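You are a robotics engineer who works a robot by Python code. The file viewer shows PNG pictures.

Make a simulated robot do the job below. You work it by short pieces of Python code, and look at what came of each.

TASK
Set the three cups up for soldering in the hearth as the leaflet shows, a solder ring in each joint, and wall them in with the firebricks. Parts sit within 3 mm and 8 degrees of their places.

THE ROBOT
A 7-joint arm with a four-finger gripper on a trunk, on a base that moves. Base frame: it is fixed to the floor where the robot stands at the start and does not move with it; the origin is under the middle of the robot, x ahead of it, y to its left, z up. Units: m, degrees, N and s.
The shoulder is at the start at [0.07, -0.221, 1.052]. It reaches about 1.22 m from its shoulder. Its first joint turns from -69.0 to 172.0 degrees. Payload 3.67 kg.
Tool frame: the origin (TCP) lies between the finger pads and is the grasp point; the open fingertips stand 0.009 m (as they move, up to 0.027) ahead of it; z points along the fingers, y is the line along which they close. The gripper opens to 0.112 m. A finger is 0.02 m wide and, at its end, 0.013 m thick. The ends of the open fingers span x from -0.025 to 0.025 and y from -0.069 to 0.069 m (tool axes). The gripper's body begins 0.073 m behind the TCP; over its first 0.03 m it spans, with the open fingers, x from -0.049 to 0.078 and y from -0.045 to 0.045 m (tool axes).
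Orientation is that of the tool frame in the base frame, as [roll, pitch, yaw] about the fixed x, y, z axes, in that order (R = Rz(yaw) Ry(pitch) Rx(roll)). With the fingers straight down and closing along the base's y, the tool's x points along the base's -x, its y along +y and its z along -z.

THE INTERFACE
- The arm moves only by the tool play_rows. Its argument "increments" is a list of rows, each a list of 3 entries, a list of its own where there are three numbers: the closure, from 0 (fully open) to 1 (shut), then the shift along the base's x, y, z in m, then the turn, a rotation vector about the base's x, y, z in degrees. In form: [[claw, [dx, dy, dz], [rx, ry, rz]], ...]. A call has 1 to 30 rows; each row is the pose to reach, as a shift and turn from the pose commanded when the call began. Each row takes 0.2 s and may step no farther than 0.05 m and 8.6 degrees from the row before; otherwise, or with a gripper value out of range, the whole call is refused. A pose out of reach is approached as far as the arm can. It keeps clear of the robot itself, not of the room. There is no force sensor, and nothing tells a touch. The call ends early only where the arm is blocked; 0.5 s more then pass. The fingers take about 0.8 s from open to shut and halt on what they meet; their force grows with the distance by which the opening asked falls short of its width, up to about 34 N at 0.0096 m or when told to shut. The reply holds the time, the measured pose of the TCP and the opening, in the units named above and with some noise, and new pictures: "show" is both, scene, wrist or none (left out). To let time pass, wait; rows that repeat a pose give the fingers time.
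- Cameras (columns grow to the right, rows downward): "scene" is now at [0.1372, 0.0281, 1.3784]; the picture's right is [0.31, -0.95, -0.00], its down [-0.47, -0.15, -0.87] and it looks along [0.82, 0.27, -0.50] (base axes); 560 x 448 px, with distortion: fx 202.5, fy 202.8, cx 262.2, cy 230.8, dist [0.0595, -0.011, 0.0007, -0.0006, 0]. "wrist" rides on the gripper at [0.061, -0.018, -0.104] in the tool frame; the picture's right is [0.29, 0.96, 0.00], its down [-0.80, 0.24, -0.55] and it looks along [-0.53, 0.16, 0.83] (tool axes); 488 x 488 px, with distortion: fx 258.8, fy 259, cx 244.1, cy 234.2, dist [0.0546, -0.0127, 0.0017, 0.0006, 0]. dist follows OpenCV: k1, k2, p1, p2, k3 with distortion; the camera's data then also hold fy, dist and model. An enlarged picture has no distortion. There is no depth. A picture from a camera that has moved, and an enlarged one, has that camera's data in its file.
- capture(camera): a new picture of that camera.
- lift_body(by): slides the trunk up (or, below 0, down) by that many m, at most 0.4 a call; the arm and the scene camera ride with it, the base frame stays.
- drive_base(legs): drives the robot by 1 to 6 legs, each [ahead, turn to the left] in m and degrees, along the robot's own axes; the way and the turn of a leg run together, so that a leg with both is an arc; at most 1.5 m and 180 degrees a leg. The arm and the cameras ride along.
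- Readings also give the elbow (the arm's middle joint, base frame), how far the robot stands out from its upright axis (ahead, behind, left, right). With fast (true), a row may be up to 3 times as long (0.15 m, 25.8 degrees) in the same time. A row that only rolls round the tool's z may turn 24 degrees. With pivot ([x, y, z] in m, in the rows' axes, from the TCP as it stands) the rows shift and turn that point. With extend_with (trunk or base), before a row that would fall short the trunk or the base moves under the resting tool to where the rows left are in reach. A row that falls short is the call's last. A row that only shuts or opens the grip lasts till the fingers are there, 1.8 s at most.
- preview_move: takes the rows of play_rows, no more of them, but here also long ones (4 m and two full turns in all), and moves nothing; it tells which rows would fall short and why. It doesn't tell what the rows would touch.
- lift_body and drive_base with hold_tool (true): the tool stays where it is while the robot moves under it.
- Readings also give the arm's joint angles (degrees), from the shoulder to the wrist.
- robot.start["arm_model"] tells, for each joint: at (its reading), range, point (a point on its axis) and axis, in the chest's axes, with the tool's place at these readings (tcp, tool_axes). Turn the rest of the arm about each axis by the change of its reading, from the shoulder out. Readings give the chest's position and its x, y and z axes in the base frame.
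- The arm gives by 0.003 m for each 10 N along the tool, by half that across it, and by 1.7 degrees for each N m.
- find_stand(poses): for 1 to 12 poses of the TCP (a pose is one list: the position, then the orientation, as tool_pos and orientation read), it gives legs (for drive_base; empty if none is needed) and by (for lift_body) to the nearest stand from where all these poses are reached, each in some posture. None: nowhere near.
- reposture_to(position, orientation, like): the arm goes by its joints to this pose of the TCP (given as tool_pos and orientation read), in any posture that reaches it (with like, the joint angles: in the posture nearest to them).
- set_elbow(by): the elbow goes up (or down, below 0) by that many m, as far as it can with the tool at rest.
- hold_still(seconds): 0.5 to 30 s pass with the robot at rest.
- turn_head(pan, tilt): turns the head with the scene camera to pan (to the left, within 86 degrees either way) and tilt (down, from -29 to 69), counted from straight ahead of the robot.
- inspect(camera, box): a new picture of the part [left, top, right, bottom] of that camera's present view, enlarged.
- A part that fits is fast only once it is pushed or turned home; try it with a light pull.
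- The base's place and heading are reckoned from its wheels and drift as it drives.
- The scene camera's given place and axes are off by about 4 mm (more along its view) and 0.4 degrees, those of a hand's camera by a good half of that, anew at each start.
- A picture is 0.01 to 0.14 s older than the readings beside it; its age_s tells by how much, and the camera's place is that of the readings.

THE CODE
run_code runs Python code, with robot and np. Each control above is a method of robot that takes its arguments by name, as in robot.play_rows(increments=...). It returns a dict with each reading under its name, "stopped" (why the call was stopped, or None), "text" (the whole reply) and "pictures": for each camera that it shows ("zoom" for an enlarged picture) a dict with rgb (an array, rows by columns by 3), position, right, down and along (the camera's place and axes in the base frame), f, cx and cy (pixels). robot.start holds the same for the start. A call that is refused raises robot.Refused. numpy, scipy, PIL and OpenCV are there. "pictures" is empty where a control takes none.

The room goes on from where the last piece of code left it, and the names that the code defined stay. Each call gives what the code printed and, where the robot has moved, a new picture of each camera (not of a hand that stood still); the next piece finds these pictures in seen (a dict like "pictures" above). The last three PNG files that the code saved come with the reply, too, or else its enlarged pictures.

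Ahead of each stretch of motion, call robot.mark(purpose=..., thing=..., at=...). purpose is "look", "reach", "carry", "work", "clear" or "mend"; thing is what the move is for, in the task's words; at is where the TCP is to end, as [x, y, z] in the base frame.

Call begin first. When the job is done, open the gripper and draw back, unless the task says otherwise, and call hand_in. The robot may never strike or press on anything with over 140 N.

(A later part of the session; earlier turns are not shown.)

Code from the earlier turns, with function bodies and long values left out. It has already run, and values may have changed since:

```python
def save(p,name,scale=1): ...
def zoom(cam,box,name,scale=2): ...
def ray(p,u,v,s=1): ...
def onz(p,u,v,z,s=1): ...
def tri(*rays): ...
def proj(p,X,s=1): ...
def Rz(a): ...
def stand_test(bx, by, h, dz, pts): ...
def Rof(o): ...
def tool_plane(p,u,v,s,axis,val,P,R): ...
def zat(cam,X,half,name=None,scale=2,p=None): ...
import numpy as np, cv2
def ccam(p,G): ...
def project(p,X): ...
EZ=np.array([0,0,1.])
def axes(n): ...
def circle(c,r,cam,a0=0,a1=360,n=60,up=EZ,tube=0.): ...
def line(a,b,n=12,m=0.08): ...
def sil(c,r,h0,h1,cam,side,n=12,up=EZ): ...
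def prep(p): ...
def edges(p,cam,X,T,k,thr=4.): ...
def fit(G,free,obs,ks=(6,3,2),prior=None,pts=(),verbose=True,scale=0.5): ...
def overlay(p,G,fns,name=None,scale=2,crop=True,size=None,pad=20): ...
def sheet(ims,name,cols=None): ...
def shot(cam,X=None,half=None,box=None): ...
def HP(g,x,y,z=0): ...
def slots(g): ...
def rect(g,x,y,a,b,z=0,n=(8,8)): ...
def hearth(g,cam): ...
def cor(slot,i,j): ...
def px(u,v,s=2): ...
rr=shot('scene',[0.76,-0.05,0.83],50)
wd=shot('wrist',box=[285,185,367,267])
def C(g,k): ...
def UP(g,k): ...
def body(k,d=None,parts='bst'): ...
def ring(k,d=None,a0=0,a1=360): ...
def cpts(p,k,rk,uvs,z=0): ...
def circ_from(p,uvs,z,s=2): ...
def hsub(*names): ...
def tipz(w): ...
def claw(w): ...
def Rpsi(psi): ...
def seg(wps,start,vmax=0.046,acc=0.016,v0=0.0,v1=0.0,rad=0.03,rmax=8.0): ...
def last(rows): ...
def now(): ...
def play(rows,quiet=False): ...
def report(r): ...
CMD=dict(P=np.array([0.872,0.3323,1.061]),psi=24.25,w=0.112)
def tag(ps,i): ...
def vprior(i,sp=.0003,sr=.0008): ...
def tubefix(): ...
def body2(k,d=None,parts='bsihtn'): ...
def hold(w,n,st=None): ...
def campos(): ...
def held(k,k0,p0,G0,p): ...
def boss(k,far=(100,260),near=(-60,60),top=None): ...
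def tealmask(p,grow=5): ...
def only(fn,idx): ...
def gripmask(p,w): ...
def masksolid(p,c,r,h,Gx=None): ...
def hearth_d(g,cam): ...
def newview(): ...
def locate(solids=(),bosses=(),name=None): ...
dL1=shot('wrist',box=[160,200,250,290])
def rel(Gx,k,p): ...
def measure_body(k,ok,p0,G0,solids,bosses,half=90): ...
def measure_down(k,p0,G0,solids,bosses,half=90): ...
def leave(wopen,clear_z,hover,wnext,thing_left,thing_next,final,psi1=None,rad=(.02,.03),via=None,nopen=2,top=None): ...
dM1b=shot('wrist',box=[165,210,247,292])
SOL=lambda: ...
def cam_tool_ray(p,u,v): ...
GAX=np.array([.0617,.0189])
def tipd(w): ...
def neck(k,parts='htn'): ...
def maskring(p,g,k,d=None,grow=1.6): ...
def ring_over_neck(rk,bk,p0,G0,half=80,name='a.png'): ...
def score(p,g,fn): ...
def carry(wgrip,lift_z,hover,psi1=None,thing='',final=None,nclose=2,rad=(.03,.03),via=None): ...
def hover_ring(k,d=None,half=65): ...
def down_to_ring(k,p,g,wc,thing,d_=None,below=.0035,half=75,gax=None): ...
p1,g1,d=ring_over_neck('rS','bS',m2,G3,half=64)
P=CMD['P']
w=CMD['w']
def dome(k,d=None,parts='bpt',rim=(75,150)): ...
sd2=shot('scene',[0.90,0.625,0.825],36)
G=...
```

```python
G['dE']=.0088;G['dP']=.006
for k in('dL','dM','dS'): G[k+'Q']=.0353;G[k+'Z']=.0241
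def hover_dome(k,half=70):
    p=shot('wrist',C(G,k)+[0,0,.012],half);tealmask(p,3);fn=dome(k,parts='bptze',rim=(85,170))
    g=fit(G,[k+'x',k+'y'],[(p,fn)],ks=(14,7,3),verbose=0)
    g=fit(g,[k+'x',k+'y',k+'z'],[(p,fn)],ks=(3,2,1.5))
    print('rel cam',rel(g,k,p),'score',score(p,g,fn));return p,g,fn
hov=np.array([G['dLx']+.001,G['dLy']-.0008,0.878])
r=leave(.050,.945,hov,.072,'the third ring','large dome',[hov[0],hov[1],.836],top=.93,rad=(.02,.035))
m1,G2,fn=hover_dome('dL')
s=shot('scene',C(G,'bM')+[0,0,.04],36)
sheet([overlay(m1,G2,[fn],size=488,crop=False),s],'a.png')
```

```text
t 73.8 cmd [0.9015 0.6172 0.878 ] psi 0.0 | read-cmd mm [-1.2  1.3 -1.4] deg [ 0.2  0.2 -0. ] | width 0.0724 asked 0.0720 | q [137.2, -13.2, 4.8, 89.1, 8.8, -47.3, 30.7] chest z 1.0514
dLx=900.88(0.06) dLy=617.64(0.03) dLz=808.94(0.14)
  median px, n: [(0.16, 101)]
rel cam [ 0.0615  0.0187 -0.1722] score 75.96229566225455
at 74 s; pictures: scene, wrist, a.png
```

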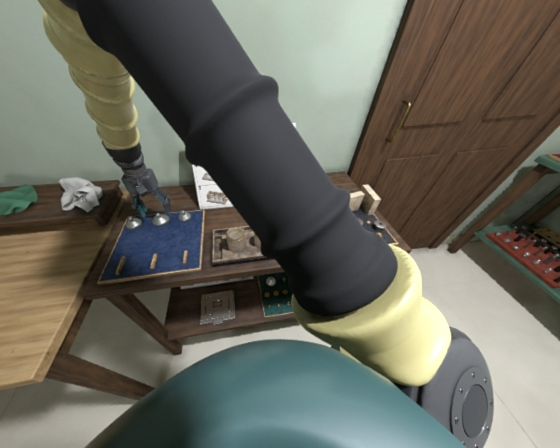

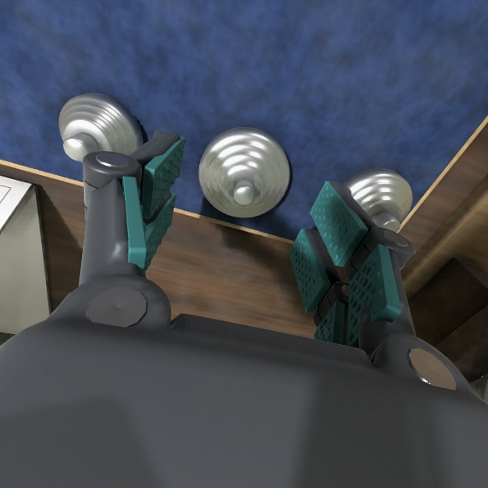

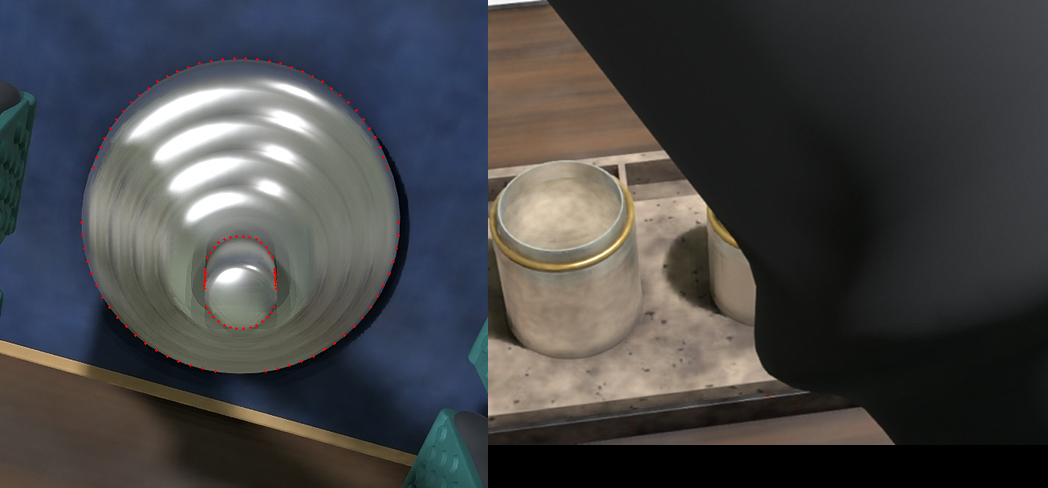

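```python
def down_to_dome(k,p,g,wc,thing,above=.002,half=85):
    d=rel(g,k,p);fn=dome(k,parts='bptze',rim=(85,150))
    t=CMD['P']+np.r_[(d[:2]-GAX)*.8,d[2]+tipd(wc)+above]
    assert t[2]>.834
    robot.mark(purpose='reach',thing=thing,at=[float(x) for x in t])
    play(seg([(t,CMD['psi'],CMD['w'],.02)],now(),acc=.012))
    p2=shot('wrist',C(g,k)+[0,0,.012],half);tealmask(p2,3)
    h=fit(g,[k+'x',k+'y'],[(p2,fn)],ks=(12,6,3),verbose=0)
    h=fit(h,[k+'x',k+'y',k+'z'],[(p2,fn)],ks=(4,2,1.5))
    d=rel(h,k,p2);sc=score(p2,h,fn);print('rel cam',d,'score',sc)
    assert np.abs(d[:2]-GAX).max()<.0015 and abs(d[2]+tipd(wc)+above)<.0013 and sc>35
    return p2,h
def under(bk,rk):
    """what shows of a ringed body below a held dome"""
    def fn(g,cam):
        c=C(g,bk);return [circle(c,g[bk+'R'],cam,-50,50,30)]
    return fn
m2,G3=down_to_dome('dL',m1,G2,.059,'large dome')
dz=CMD['P'][2]-.8088
t=np.array([G['bLx']+.002,G['bLy']-.0006,G['hz']+G['bLT']+dz])
r=carry(.053,.945,t+[0,0,.005],thing='large dome to the large body',final=t+[0,0,-.005],nclose=3,rad=(.05,.016))
def dome_held(k,p0,G0,half=90):
    p=shot('wrist',CMD['P']+[0,0,-.03],half);tealmask(p,3);fn=dome(k,parts='bptze',rim=(120,175))
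    g={**G,**held(k,k,p0,G0,p)}
    g=fit(g,[k+s for s in 'xy'],[(p,fn)],ks=(5,3),verbose=0)
    g=fit(g,[k+s for s in 'xyzab'],[(p,fn)],ks=(2,1.5));print('dome rel cam',rel(g,k,p))
    return p,g,fn
p1,g1,fn=dome_held('dL',m2,G3)
p1b=shot('wrist',C(G,'bL')+[-.02,0,.03],55)
s=shot('scene',C(G,'bL')+[0,0,.05],30)
sheet([overlay(p1,g1,[fn],size=488,crop=False),p1b,s],'a.png')
```

```text
t 74.9 cmd [0.9014 0.6171 0.8364] psi 0.0 | read-cmd mm [-0.5  0.4 -0.4] deg [ 0.2  0.2 -0. ] | width 0.0724 asked 0.0720 | q [134.2, -13.5, 4.5, 89.4, 8.9, -44.0, 30.7] chest z 1.0514
dLx=899.75(0.06) dLy=618.83(0.03) dLz=808.45(0.11)
  median px, n: [(0.28, 98)]
rel cam [ 0.0615  0.0191 -0.1307] score 62.49131250640429
t 78.9 cmd [0.7149 0.3419 0.9184] psi 0.0 | read-cmd mm [-1.2  0.8 -0.4] deg [ 0.2  0.2 -0. ] | width 0.059 asked 0.0530 | q [162.7, -1.5, -1.3, 132.8, 3.9, -30.0, 20.0] chest z 1.0514
dLx=712.72(0.07) dLy=342.65(0.07) dLz=888.70(0.14) dLa=11.45(2.59) dLb=1.75(2.67)
  median px, n: [(0.44, 90)]
dome rel cam [ 0.061   0.019  -0.1312]
at 79 s; pictures: scene, wrist, a.png
```

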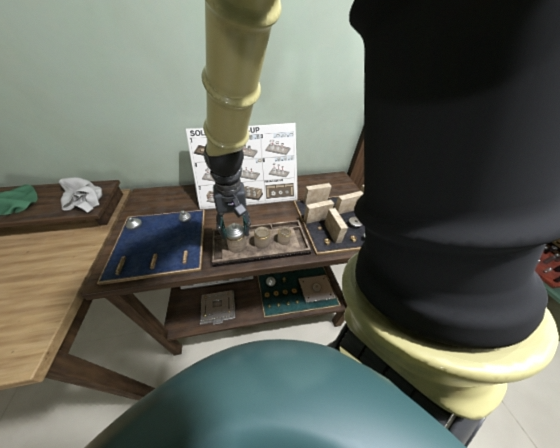

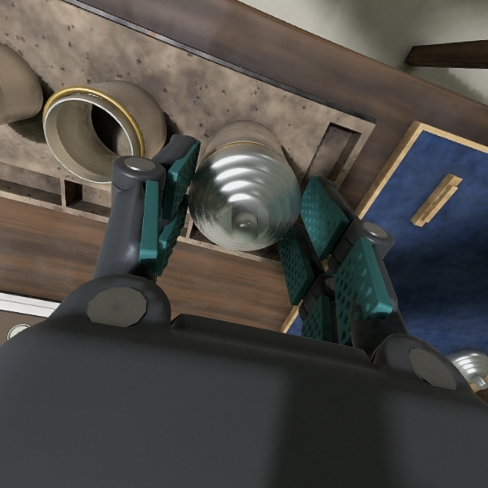

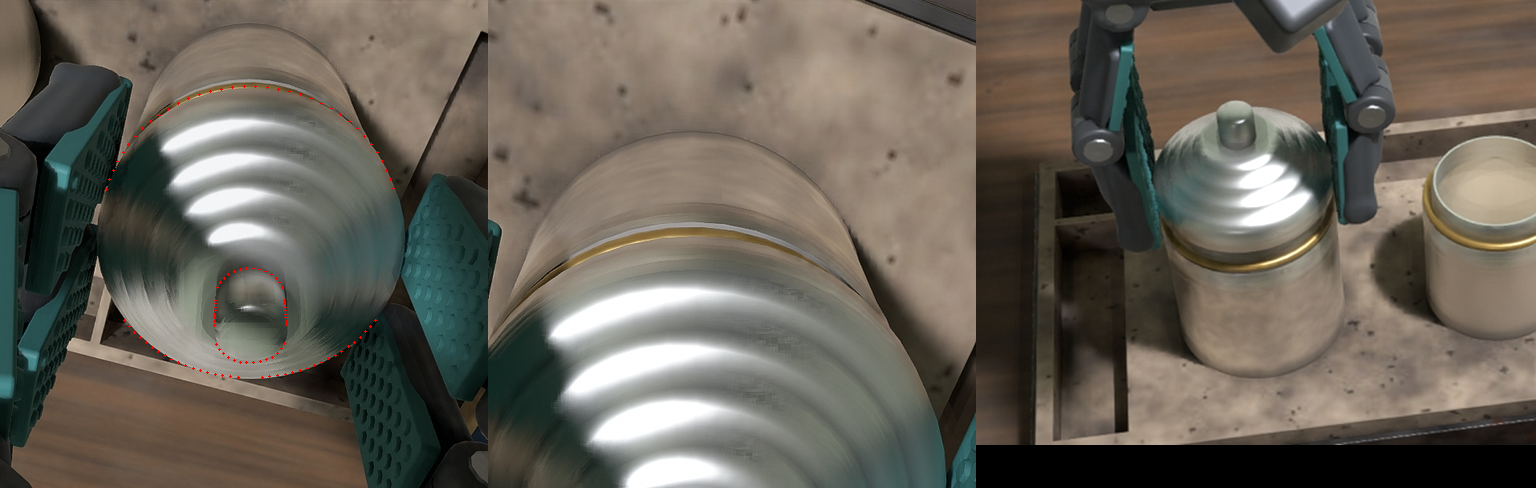

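```python
def under(bk):
    def fn(g,cam):
        c=C(g,bk);return [circle(c,g[bk+'R'],cam,-50,50,36),circle(c+EZ*g[bk+'H'],g[bk+'R'],cam,-35,35,26)]+[sil(c,g[bk+'R'],0.004,g[bk+'H']-0.02,cam,s,8) for s in(-1,1)]
    return fn
def multistart(g,k,obs,free='xyz',step=.0012,ks=(4,2)):
    best=None
    for dx in(-step,0,step):
        for dy in(-step,0,step):
            h=dict(g);h[k+'x']+=dx;h[k+'y']+=dy
            h=fit(h,[k+s for s in free],obs,ks=ks,verbose=0,prior={k+'z':(g[k+'z'],.001)});sc=sum(score(p,h,f) for p,f in obs)
            if best is None or sc>best[0]: best=(sc,h)
    return fit(best[1],[k+s for s in free],obs,ks=(2,1.5),prior={k+'z':(g[k+'z'],.001)})
def dome_over(dk,bk,rk,p1,g1,p1b,s,name='a.png'):
    g=multistart(g1,bk,[(p1b,under(bk))])
    g=fit(g,[dk+'x',dk+'y'],[(p1b,dome(dk,parts='b'))],ks=(2,1.5))
    d=C(g,bk)+EZ*g[bk+'T']-C(g,dk);print('wrist: neck top - dome base (mm)',d*1e3)
    h={**G,**{dk+a:g[dk+a] for a in 'ab'}}
    h=fit(h,[bk+'x',bk+'y'],[(s,body2(bk,parts='bs'))],ks=(3,1.5))
    for a,v in zip('xyz',C(h,bk)+EZ*h[bk+'T']-d): h[dk+a]=v
    h=fit(h,[dk+'x',dk+'y'],[(s,dome(dk,parts='pt'))],ks=(3,1.5))
    print('scene (same dz): ',(C(h,bk)+EZ*h[bk+'T']-C(h,dk))*1e3)
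    sheet([overlay(p1b,g,[under(bk),dome(dk,parts='b')],size=560,crop=False),overlay(s,h,[body2(bk,parts='bs'),dome(dk,parts='bpt')],size=560,pad=25)],name)
    return g,d
g2,d=dome_over('dL','bL','rL',p1,g1,p1b,s)
```

```text
bLx=714.38(0.07) bLy=342.91(0.04) bLz=819.35(0.33)
  median px, n: [(0.26, 77)]
dLx=712.84(0.03) dLy=342.76(0.05)
  median px, n: [(0.26, 30)]
wrist: neck top - dome base (mm) [ 1.5443  0.1535 -4.0569]
bLx=712.96(0.12) bLy=342.63(0.08)
  median px, n: [(0.2, 44)]
dLx=710.53(0.15) dLy=342.62(0.08)
  median px, n: [(0.08, 30)]
scene (same dz):  [ 2.4309  0.0039 -4.0569]
at 79 s; pictures: a.png
```

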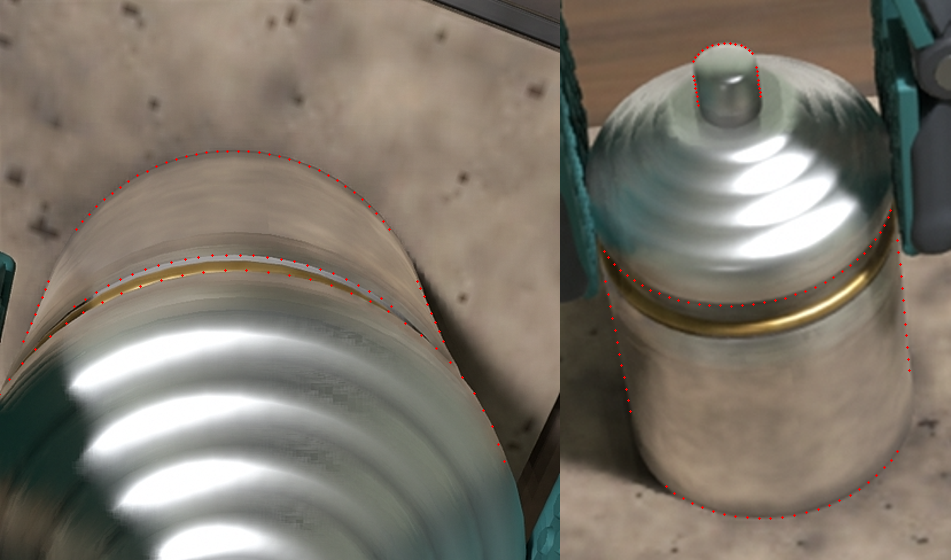

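```python
P=CMD['P'];w=CMD['w']
r=play(seg([(P+[.0013,.0001,-.0015],0,w,.004),(P+[.0013,.0001,-.0098],0,w,.004)],now(),acc=.005,rad=.0007))
p2,g3,fn=dome_held('dL',p1,g1)
p2b=shot('wrist',C(G,'bL')+[-.02,0,.03],55)
s=shot('scene',C(G,'bL')+[0,0,.05],30)
g4,d=dome_over('dL','bL','rL',p2,g3,p2b,s)
```

```text
t 80.0 cmd [0.7162 0.342  0.9086] psi 0.0 | read-cmd mm [-0.6  0.7  0.5] deg [ 0.2  0.2 -0. ] | width 0.059 asked 0.0530 | q [161.6, -1.4, -1.4, 132.8, 3.9, -28.9, 19.9] chest z 1.0514
dLx=714.65(0.07) dLy=342.70(0.06) dLz=880.87(0.13) dLa=3.63(2.23) dLb=-3.78(2.42)
  median px, n: [(0.38, 95)]
dome rel cam [ 0.0603  0.0189 -0.1314]
bLx=714.43(0.08) bLy=342.77(0.04) bLz=819.82(0.50)
  median px, n: [(0.34, 51)]
dLx=714.62(0.03) dLy=342.71(0.05)
  median px, n: [(0.38, 30)]
wrist: neck top - dome base (mm) [-0.191   0.0653  4.2398]
bLx=713.29(0.11) bLy=342.88(0.08)
  median px, n: [(0.19, 44)]
dLx=712.25(0.16) dLy=343.16(0.08)
  median px, n: [(0.06, 29)]
scene (same dz):  [ 1.0423 -0.2811  4.2398]
at 80 s; pictures: scene, wrist, a.png
```

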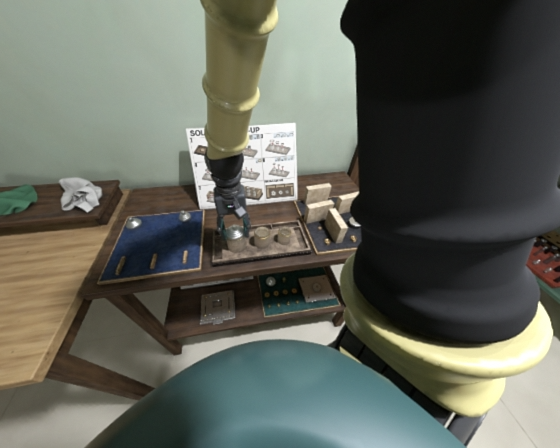

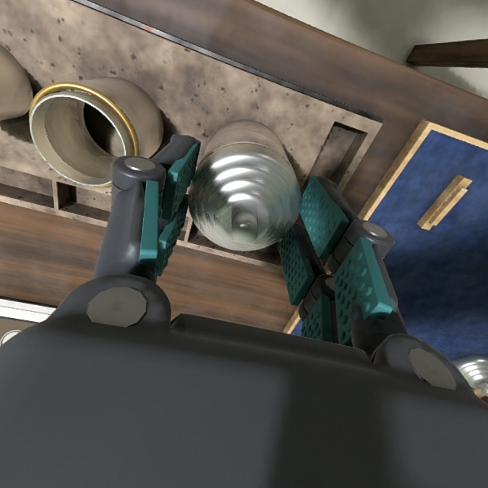

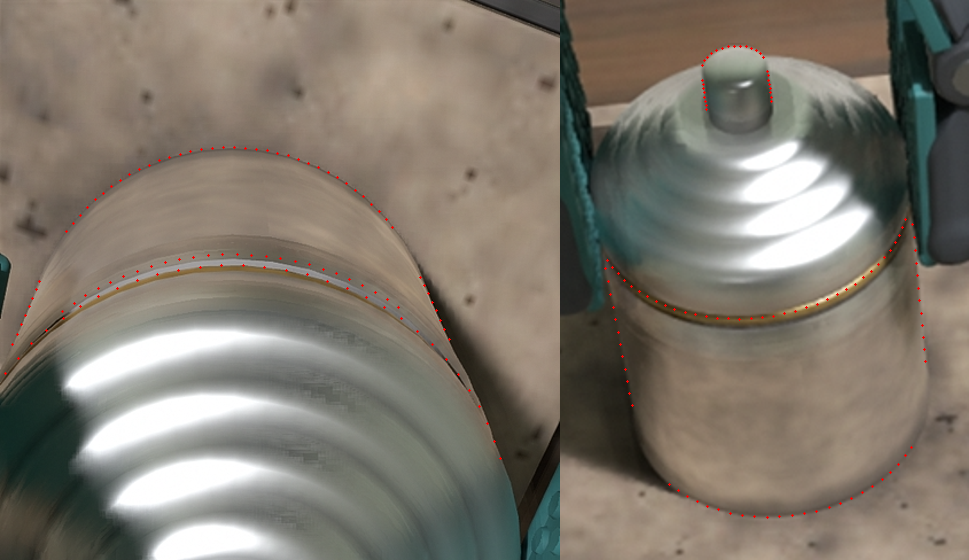

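```python
hov=np.array([G['dMx']+.001,G['dMy']-.0008,0.878])
r=leave(.068,.965,hov,.064,'the large dome','medium dome',[hov[0],hov[1],.837],top=.925,rad=(.018,.035))
m1,G2,fn=hover_dome('dM',62)
s=shot('scene',C(G,'bL')+[0,0,.05],30)
sheet([overlay(m1,G2,[fn],size=400,crop=False),s],'a.png')
```

```text
t 84.0 cmd [0.8969 0.7097 0.878 ] psi 0.0 | read-cmd mm [-1.3  0.6 -0.1] deg [ 0.2  0.2 -0. ] | width 0.0643 asked 0.0640 | q [132.3, -13.0, 13.2, 78.7, -1.4, -52.3, 43.4] chest z 1.0505
dMx=895.62(0.06) dMy=711.34(0.03) dMz=808.33(0.15)
  median px, n: [(0.31, 97)]
rel cam [ 0.0612  0.018  -0.1725] score 61.93248153955022
at 84 s; pictures: scene, wrist, a.png
```

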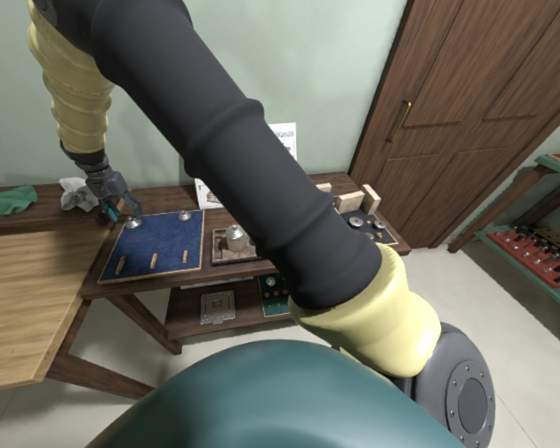

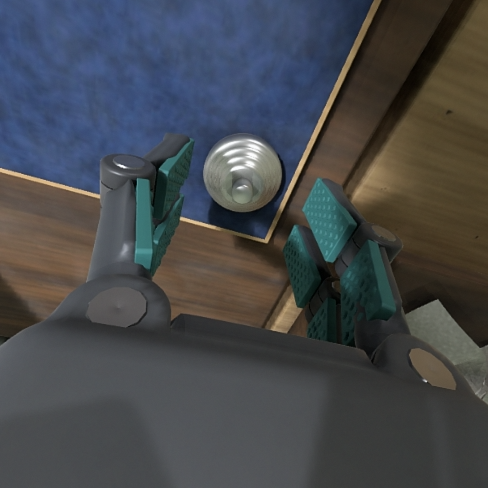

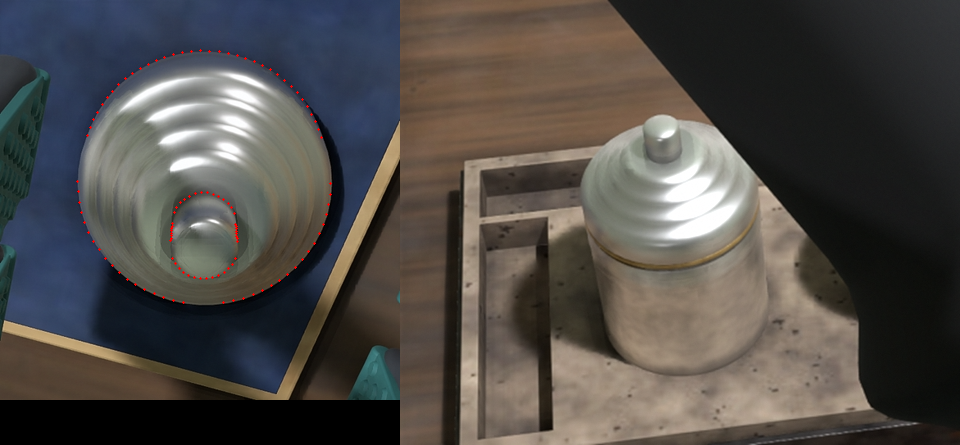

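```python
G.update(bMx=.7111,bMy=.2568)
m2,G3=down_to_dome('dM',m1,G2,.051,'medium dome',half=78)
dz=CMD['P'][2]-.8088
t=np.array([G['bMx']+.0024,G['bMy']-.0006,G['hz']+G['bMT']+dz])
r=carry(.045,.968,t+[0,0,.006],thing='medium dome to the medium body',final=t+[0,0,-.005],nclose=3,rad=(.06,.022))
p1,g1,fn=dome_held('dM',m2,G3,80)
p1b=shot('wrist',C(G,'bM')+[-.017,0,.03],50)
s=shot('scene',C(G,'bM')+[0,0,.045],30)
g2,d=dome_over('dM','bM','rM',p1,g1,p1b,s)
```

```text
t 85.2 cmd [0.8965 0.709  0.837 ] psi 0.0 | read-cmd mm [-1.   1.3 -0.3] deg [ 0.2  0.2 -0. ] | width 0.0643 asked 0.0640 | q [129.5, -13.5, 12.5, 79.1, -1.4, -49.2, 43.4] chest z 1.0506
dMx=896.28(0.06) dMy=710.66(0.03) dMz=809.57(0.12)
  median px, n: [(0.35, 96)]
rel cam [ 0.0618  0.0185 -0.1307] score 51.78598378714858
t 90.7 cmd [0.7135 0.2562 0.9122] psi 0.0 | read-cmd mm [-0.5  2.6  0.6] deg [ 0.2  0.2 -0. ] | width 0.0507 asked 0.0450 | q [164.3, 2.5, -10.6, 136.4, 1.4, -27.8, 12.1] chest z 1.0512
dMx=712.81(0.06) dMy=258.89(0.06) dMz=884.26(0.12) dMa=19.50(2.12) dMb=1.28(2.22)
  median px, n: [(0.22, 90)]
dome rel cam [ 0.0606  0.0191 -0.1312]
bMx=712.13(0.07) bMy=256.98(0.04) bMz=821.70(0.37)
  median px, n: [(0.19, 63)]
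dMx=712.83(0.02) dMy=258.91(0.03)
  median px, n: [(0.22, 35)]
wrist: neck top - dome base (mm) [-0.6954 -1.9349 -5.0672]
bMx=710.81(0.11) bMy=256.65(0.08)
  median px, n: [(0.14, 43)]
dMx=711.19(0.16) dMy=258.63(0.08)
  median px, n: [(0.08, 30)]
scene (same dz):  [-0.3819 -1.9866 -5.0672]
at 91 s; pictures: scene, wrist, a.png
```

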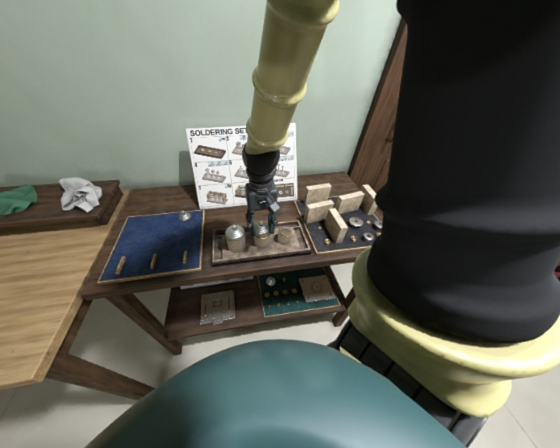

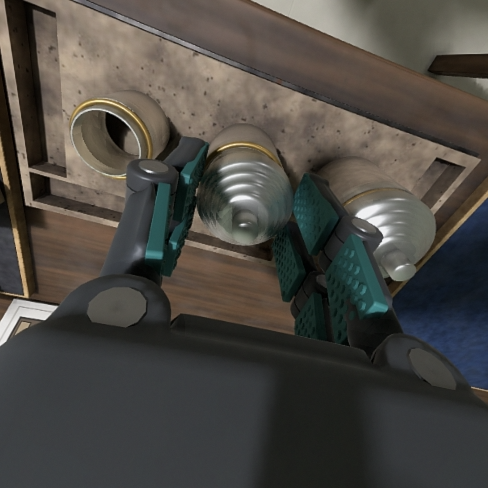

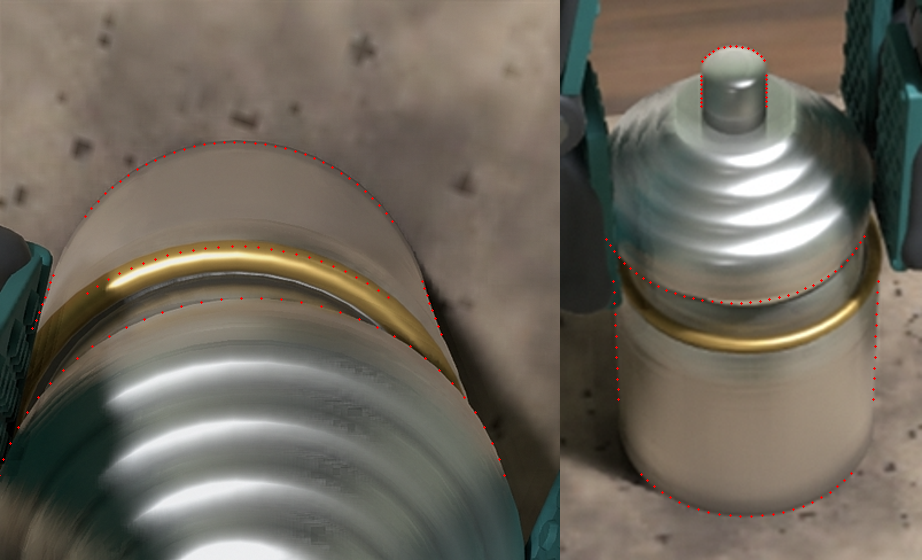

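```python
def dome_check(dk,bk,p1,g1,half=80,h2=50):
    p,g,fn=dome_held(dk,p1,g1,half)
    pb=shot('wrist',C(G,bk)+[-.017,0,.03],h2);s=shot('scene',C(G,bk)+[0,0,.045],30)
    g_,d=dome_over(dk,bk,None,p,g,pb,s);return p,g,d
P=CMD['P'];w=CMD['w']
r=play(seg([(P+[-.0005,-.0016,-.003],0,w,.004)],now(),acc=.005))
p1,g1,d=dome_check('dM','bM',p1,g1)
```

```text
t 91.6 cmd [0.713  0.2546 0.9092] psi 0.0 | read-cmd mm [-0.5  0.7  0.3] deg [ 0.2  0.2 -0. ] | width 0.0507 asked 0.0450 | q [164.1, 2.7, -10.8, 136.6, 1.2, -27.3, 12.0] chest z 1.0512
dMx=711.13(0.06) dMy=255.80(0.05) dMz=882.02(0.13) dMa=20.54(2.28) dMb=-1.67(2.14)
  median px, n: [(0.22, 97)]
dome rel cam [ 0.0606  0.0195 -0.1311]
bMx=711.59(0.07) bMy=256.93(0.04) bMz=822.11(0.33)
  median px, n: [(0.16, 67)]
dMx=711.15(0.02) dMy=255.81(0.04)
  median px, n: [(0.19, 32)]
wrist: neck top - dome base (mm) [ 0.4441  1.1221 -2.4274]
bMx=710.83(0.11) bMy=256.48(0.08)
  median px, n: [(0.17, 41)]
dMx=709.73(0.16) dMy=255.90(0.08)
  median px, n: [(0.07, 30)]
scene (same dz):  [ 1.1046  0.5841 -2.4274]
at 92 s; pictures: scene, wrist, a.png
```

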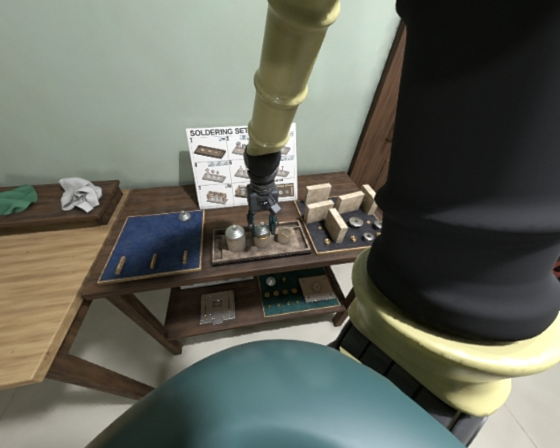

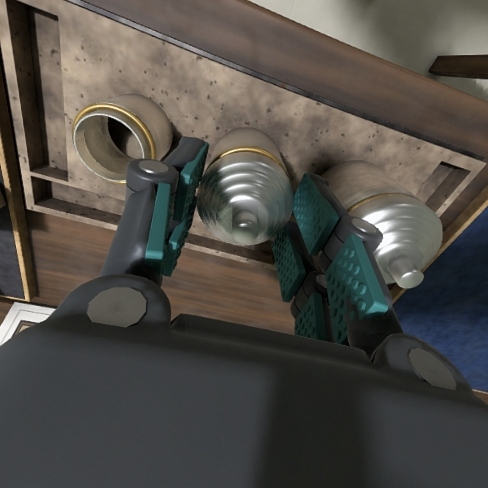

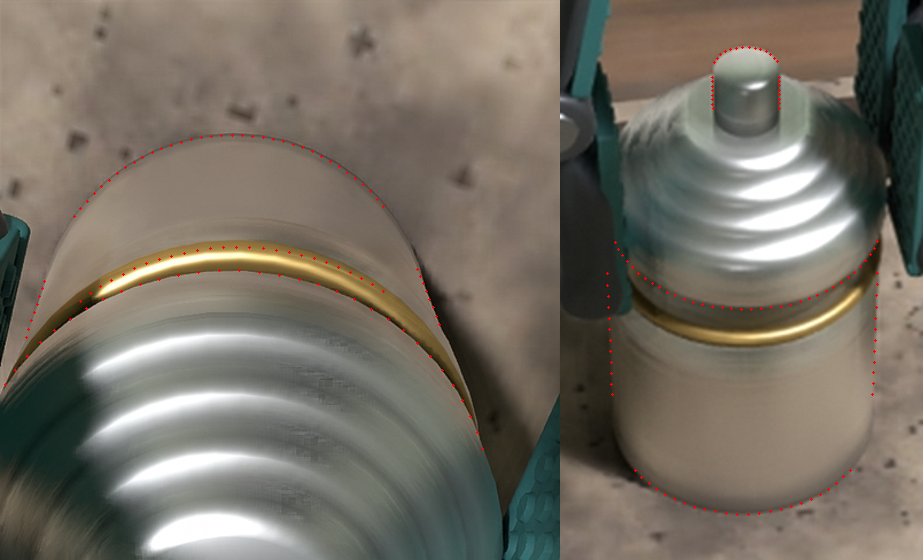

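```python
P=CMD['P'];w=CMD['w']
r=play(seg([(P+[.0005,.0008,-.0008],0,w,.003),(P+[.0005,.0008,-.008],0,w,.004)],now(),acc=.005,rad=.0005))
p1,g1,d=dome_check('dM','bM',p1,g1)
```

```text
t 92.3 cmd [0.7135 0.2554 0.9012] psi 0.0 | read-cmd mm [-0.6  1.8  1.4] deg [ 0.2  0.2 -0. ] | width 0.0507 asked 0.0450 | q [163.1, 2.8, -10.7, 136.8, 1.3, -26.2, 12.0] chest z 1.0512
dMx=712.67(0.08) dMy=257.15(0.06) dMz=873.14(0.15) dMa=24.39(2.41) dMb=-1.35(2.35)
  median px, n: [(0.52, 103)]
dome rel cam [ 0.0604  0.0191 -0.1309]
bMx=713.25(0.07) bMy=257.27(0.04) bMz=818.66(0.32)
  median px, n: [(0.52, 70)]
dMx=712.65(0.04) dMy=257.21(0.05)
  median px, n: [(0.48, 26)]
wrist: neck top - dome base (mm) [0.6043 0.0592 3.0093]
bMx=710.81(0.11) bMy=256.58(0.09)
  median px, n: [(0.11, 39)]
dMx=709.05(1.03) dMy=256.78(0.18)
  median px, n: [(0.12, 17)]
scene (same dz):  [ 1.7586 -0.1985  3.0093]
at 92 s; pictures: scene, wrist, a.png
```

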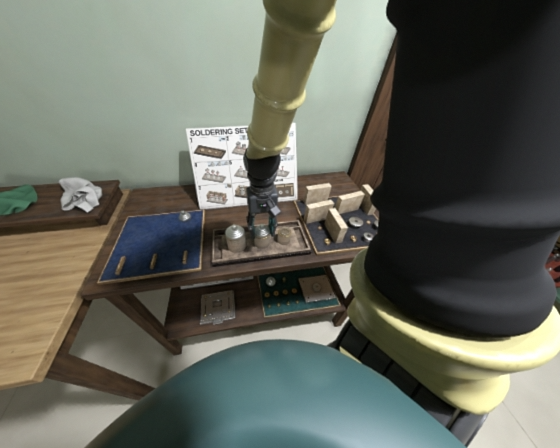

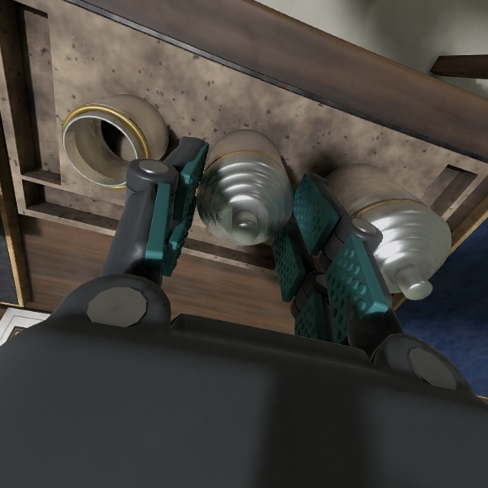

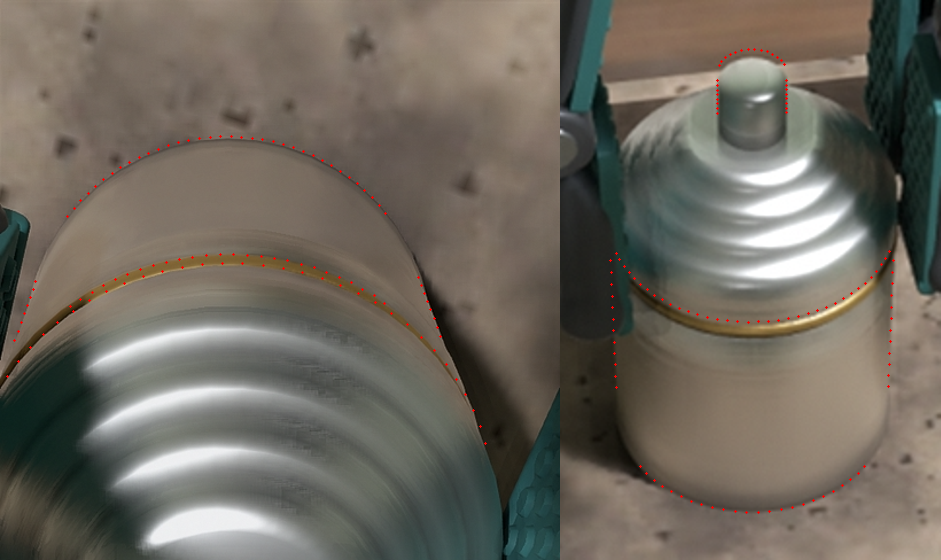

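```python
hov=np.array([G['dSx']+.0012,G['dSy']-.0008,0.878])
r=leave(.059,.972,hov,.056,'the medium dome','small dome',[hov[0],hov[1],.837],top=.945,rad=(.018,.04))
m1,G2,fn=hover_dome('dS',55)
s=shot('scene',C(G,'bM')+[0,0.02,.05],36)
sheet([overlay(m1,G2,[fn],size=400,crop=False),s],'a.png')
```

```text
t 96.4 cmd [0.9013 0.5279 0.878 ] psi 0.0 | read-cmd mm [0.1 1.4 0.8] deg [ 0.2  0.3 -0. ] | width 0.0565 asked 0.0560 | q [140.7, -10.2, 0.2, 97.5, 11.6, -43.4, 22.4] chest z 1.0511
dSx=901.13(0.06) dSy=529.38(0.03) dSz=810.15(0.18)
  median px, n: [(0.39, 92)]
rel cam [ 0.0615  0.0183 -0.1718] score 47.77478568709364
at 96 s; pictures: scene, wrist, a.png
```

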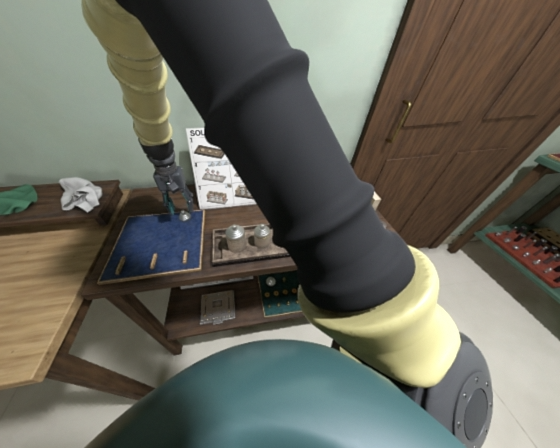

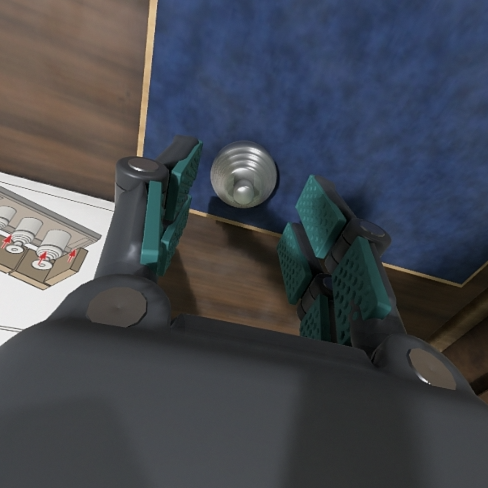

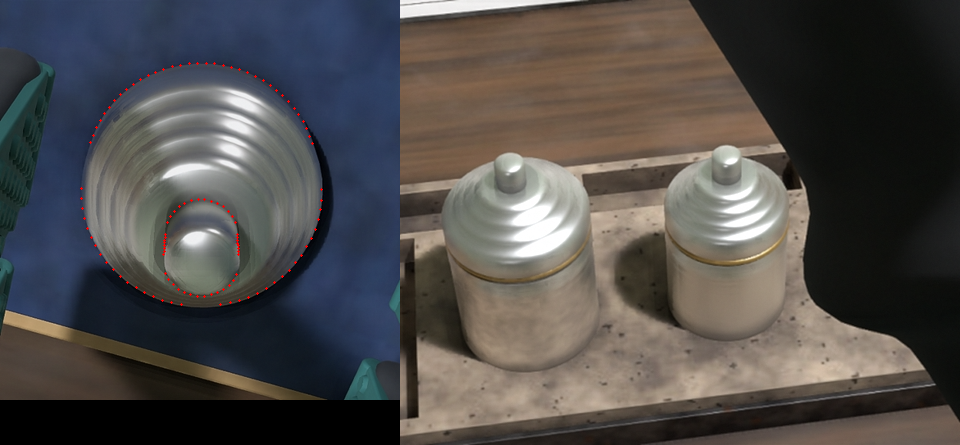

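```python
def carry(wgrip,lift_z,hover,psi1=None,thing='',final=None,nclose=2,rad=(.03,.03),via=None,vend=.016,z_end=None):
    psi1=CMD['psi'] if psi1 is None else psi1
    P=CMD['P'].copy();robot.mark(purpose='carry',thing=thing,at=[float(x) for x in (final if final is not None else hover)])
    rows=hold(wgrip,nclose);hover=np.array(hover)
    wps=[(P+[0,0,.012],CMD['psi'],wgrip,.02),(np.r_[P[:2],lift_z],CMD['psi'],wgrip)]+(via or [])+[(np.r_[hover[:2],z_end or lift_z],psi1,wgrip),(hover+[0,0,.006],psi1,wgrip,vend),(hover,psi1,wgrip,.006)]
    rr=[.003,rad[0]]+[.05]*len(via or [])+[rad[1],.001]
    rows+=seg(wps,(P,CMD['psi'],wgrip),rad=rr)
    return play(rows)
m2,G3=down_to_dome('dS',m1,G2,.043,'small dome',half=70)
dz=CMD['P'][2]-.8088
t=np.array([G['bSx']+.0031,G['bSy']-.0005,G['hz']+G['bST']+dz])
r=carry(.037,.965,t+[0,0,.005],thing='small dome to the small body',final=t+[0,0,-.005],nclose=3,rad=(.06,.03),z_end=.955)
p1,g1,d=dome_check('dS','bS',m2,G3,72,45)
```

```text
t 97.5 cmd [0.9011 0.5274 0.8382] psi 0.0 | read-cmd mm [-0.9  0.5  1.1] deg [ 0.2  0.3 -0. ] | width 0.0565 asked 0.0560 | q [137.6, -10.1, 0.2, 97.8, 11.7, -40.1, 22.2] chest z 1.0511
dSx=901.99(0.06) dSy=529.77(0.03) dSz=809.43(0.16)
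  median px, n: [(0.31, 86)]
rel cam [ 0.0614  0.0199 -0.1318] score 48.02369022317521
t 102.4 cmd [0.7128 0.1791 0.9039] psi 0.0 | read-cmd mm [-1.4  1.9  0.9] deg [-0.   0.1 -0. ] | width 0.0428 asked 0.0370 | q [165.1, 5.6, -20.2, 138.3, -0.1, -25.9, 3.3] chest z 1.0513
dSx=711.78(0.07) dSy=180.45(0.05) dSz=874.59(0.15) dSa=-15.42(2.39) dSb=-3.23(2.34)
  median px, n: [(0.28, 86)]
dome rel cam [ 0.0619  0.0186 -0.1321]
bSx=710.85(0.09) bSy=179.64(0.04) bSz=821.18(0.35)
  median px, n: [(0.25, 74)]
dSx=711.82(0.02) dSy=180.50(0.04)
  median px, n: [(0.38, 34)]
wrist: neck top - dome base (mm) [-0.9738 -0.8591 -4.4438]
bSx=709.69(0.11) bSy=179.58(0.10)
  median px, n: [(0.11, 36)]
dSx=711.04(0.16) dSy=180.68(0.10)
  median px, n: [(0.15, 30)]
scene (same dz):  [-1.3491 -1.1047 -4.4438]
at 102 s; pictures: scene, wrist, a.png
```

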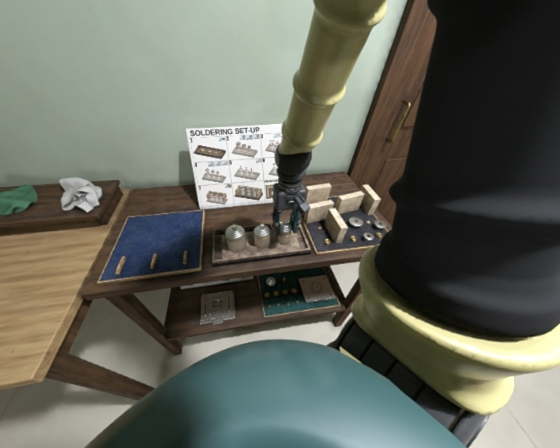

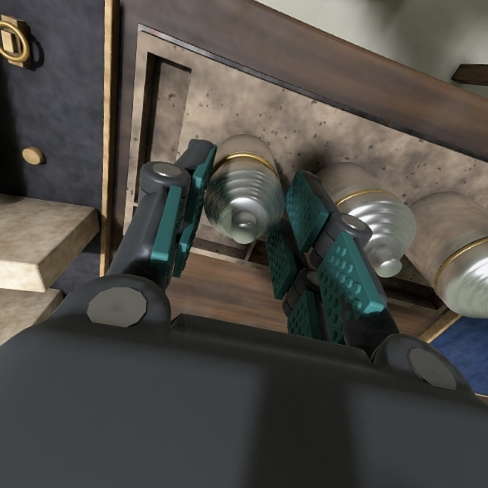

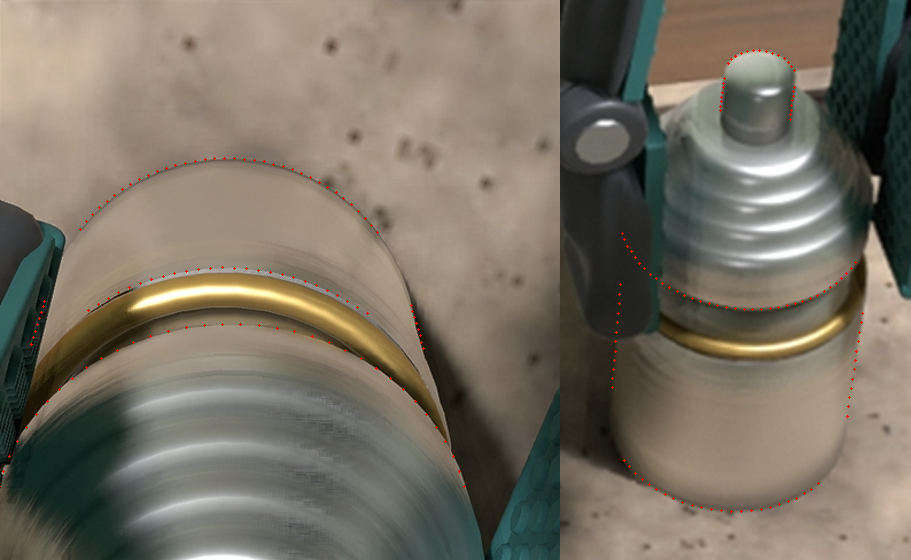

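```python
P=CMD['P'];w=CMD['w']
r=play(seg([(P+[-.0008,-.0006,-.002],0,w,.003),(P+[-.0008,-.0006,-.010],0,w,.004)],now(),acc=.005,rad=.0007))
p1,g1,d=dome_check('dS','bS',p1,g1,72,45)
rr2=shot('scene',[0.76,-0.05,0.83],50)
save(rr2,'b.png',1.5)
```

```text
t 103.5 cmd [0.712  0.1785 0.8939] psi 0.0 | read-cmd mm [-0.9  0.8  1.5] deg [ 0.1  0.2 -0. ] | width 0.0428 asked 0.0370 | q [164.0, 6.2, -20.3, 138.5, -0.2, -24.4, 3.2] chest z 1.0513
dSx=711.26(0.06) dSy=179.89(0.05) dSz=865.20(0.13) dSa=-15.22(2.00) dSb=-8.55(2.14)
  median px, n: [(0.28, 95)]
dome rel cam [ 0.062   0.0189 -0.1322]
bSx=710.96(0.09) bSy=180.35(0.04) bSz=821.14(0.33)
  median px, n: [(0.34, 73)]
dSx=711.27(0.02) dSy=179.91(0.04)
  median px, n: [(0.36, 34)]
wrist: neck top - dome base (mm) [-0.3134  0.4372  4.9077]
bSx=710.28(0.12) bSy=179.28(0.12)
  median px, n: [(0.16, 32)]
dSx=710.24(0.17) dSy=179.53(0.10)
  median px, n: [(0.21, 29)]
scene (same dz):  [ 0.0411 -0.2579  4.9077]
at 103 s; pictures: scene, wrist, a.png, b.png
```

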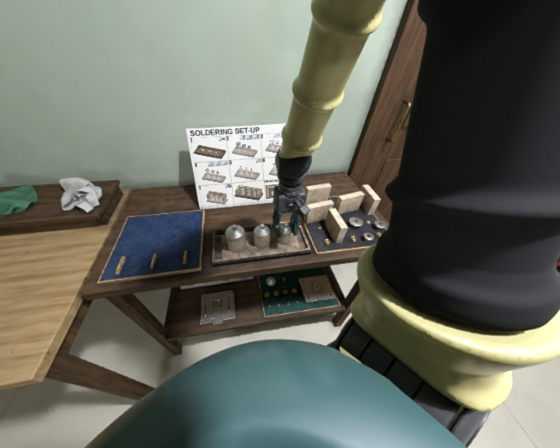

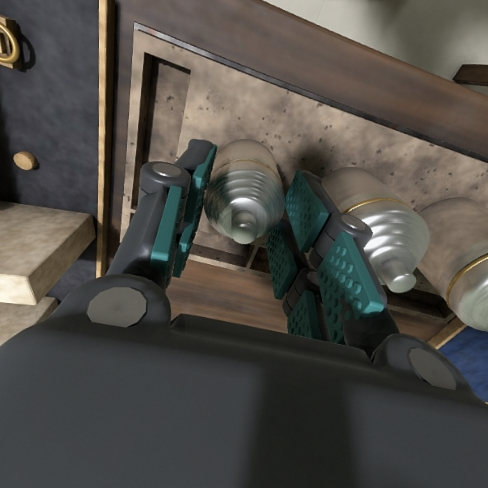

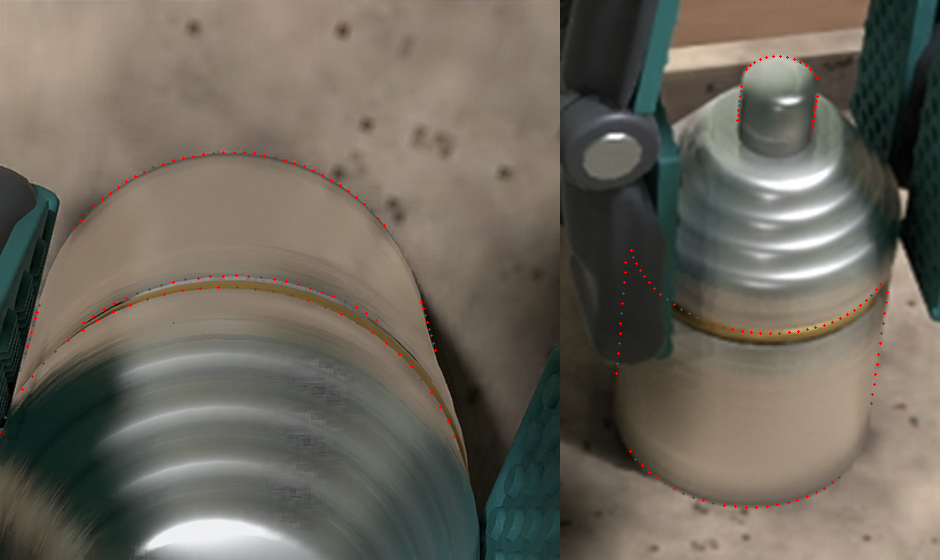

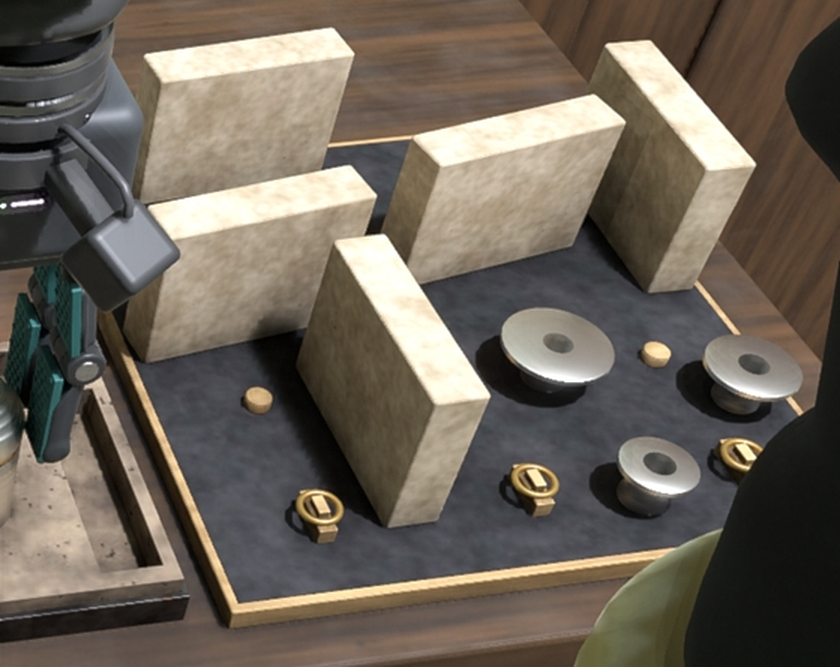

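```python
G.update(kL=.050,kW=.012,kH=.072)
def brickP(g,k,i,j,h):
    """corner: i along length, j across, h 0/1 ; k+'t' is the heading of the length"""
    t=g[k+'t'];u=UP(g,k);e1=np.array([np.cos(t),np.sin(t),0]);e1=e1-u*(e1@u);e1/=np.linalg.norm(e1);e2=np.cross(u,e1)
    return C(g,k)+e1*i*g['kL']+e2*j*g['kW']+u*h*g['kH']
def brick(k,parts='tvb',n=10):
    def fn(g,cam):
        cs=[(-1,-1),(1,-1),(1,1),(-1,1)];B=[brickP(g,k,i,j,0) for i,j in cs];T=[brickP(g,k,i,j,1) for i,j in cs];c=C(g,k)
        cp=cam['position'];vis=[]
        for a in range(4):
            m=(B[a]+B[(a+1)%4])/2;nrm=m-c;vis.append((cp-m)@nrm>0)
        o=[]
        for a in range(4):
            b=(a+1)%4;nn=n*2 if a%2==0 else n//2+1
            if 't' in parts: o.append(line(T[a],T[b],nn,.1 if a%2==0 else .2))
            if 'b' in parts and vis[a]: o.append(line(B[a],B[b],nn,.1 if a%2==0 else .2))
            if 'v' in parts and (vis[a] or vis[a-1]): o.append(line(B[a],T[a],n,.1))
        return o
    return fn
tops={'k1':[(171,62),(421,26),(452,62),(194,98)],'k2':[(176,265),(446,209),(482,252),(208,309)],'k3':[(426,311),(492,301),(632,518),(557,530)],'k4':[(528,171),(772,115),(813,152),(566,211)],'k5':[(787,48),(847,42),(987,210),(921,217)]}
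ZT=.8095
for k,uv in tops.items():
    P=np.array([onz(ccam(rr,G),u,v,ZT+.072,2) for u,v in uv]);c=P.mean(0);e=[P[1]-P[0]+P[2]-P[3],P[3]-P[0]+P[2]-P[1]];e=max(e,key=np.linalg.norm)
    t=np.arctan2(e[1],e[0]);t=(t+np.pi/4)%np.pi-np.pi/4
    G.update({k+'x':c[0],k+'y':c[1],k+'z':ZT,k+'t':t})
KS=list(tops)
G=fit(G,[k+s for k in KS for s in 'xyt']+['kL','kW','kH'],[(rr,brick(k)) for k in KS],ks=(4,2,1.5))
G.update(qR=.0095,qt=.0017)
for k,uv in {'q1':(406,666),'q2':(692,631),'q3':(971,596)}.items():
    X=onz(ccam(rr,G),*uv,.8195,2);G.update({k+'x':X[0],k+'y':X[1],k+'z':.8195})
G=fit(G,[k+s for k in('q1','q2','q3') for s in 'xy']+['qR','qt'],[(rr,ring(k,'q')) for k in('q1','q2','q3')],ks=(3,2,1.5))
def foot(k,parts='oh',o=(0,360)):
    """C is the centre of the flange's top"""
    def fn(g,cam):
        c=C(g,k);u=UP(g,k);out=[]
        if 'o' in parts: out+=[circle(c,g[k+'R'],cam,*o,60,u)]
        if 'h' in parts: out+=[circle(c,g['fI'],cam,0,360,30,u)]
        if 's' in parts: out+=[circle(c-u*g['fH'],g['fS'],cam,-50,50,16,u)]
        return out
    return fn
G.update(fI=.007,fH=.021,fS=.0115)
for k,uv,R in [('fL',(723,447),.026),('fM',(984,475),.022),('fS_',(858,607),.018)]:
    k=k.replace('fS_','fK');X=onz(ccam(rr,G),*uv,.8305,2);G.update({k+'x':X[0],k+'y':X[1],k+'z':.8305,k+'R':R})
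FS=('fL','fM','fK')
G=fit(G,[k+s for k in FS for s in 'xyR']+['fI'],[(rr,foot(k,o=(80,280))) for k in FS],ks=(4,2,1.5))
G=fit(G,['fS','fH'],[(rr,foot(k,'s')) for k in FS],ks=(4,2,1.5))
overlay(rr,G,[brick(k) for k in KS]+[ring(k,'q') for k in('q1','q2','q3')]+[foot(k,'ohs') for k in FS],'a.png',crop=False,scale=2.2)
```

```text
k1x=911.07(0.25) k1y=-11.52(0.17) k1t=1633.73(5.48) k2x=803.14(0.18) k2y=23.55(0.18) k2t=1692.43(4.33) k3x=722.73(0.21) k3y=-7.74(0.12) k3t=-4.06(3.06) k4x=832.01(0.19) k4y=-111.71(0.23) k4t=1729.34(3.83) k5x=838.63(0.25) k5y=-194.45(0.18) k5t=-52.52(4.14) kL=49.84(0.10) kW=11.90(0.06) kH=73.97(0.13)
  median px, n: [(0.31, 98), (0.2, 99), (0.25, 108), (0.24, 99), (0.29, 95)]
q1x=681.52(0.12) q1y=32.02(0.11) q2x=679.50(0.12) q2y=-63.05(0.11) q3x=677.40(0.13) q3y=-158.19(0.12) qR=8.22(0.05) qt=0.93(0.04)
  median px, n: [(0.22, 100), (0.19, 100), (0.23, 100)]
fLx=745.22(0.16) fLy=-103.94(0.15) fLR=23.83(0.14) fMx=717.30(0.17) fMy=-182.14(0.17) fMR=19.81(0.14) fKx=670.03(0.14) fKy=-109.91(0.15) fKR=15.86(0.12) fI=6.38(0.09)
  median px, n: [(0.18, 90), (0.29, 88), (0.22, 90)]
fS=9.81(0.85) fH=21.09(0.86)
  median px, n: [(0.18, 16), (0.04, 16), (0.17, 16)]
at 103 s; pictures: a.png
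```

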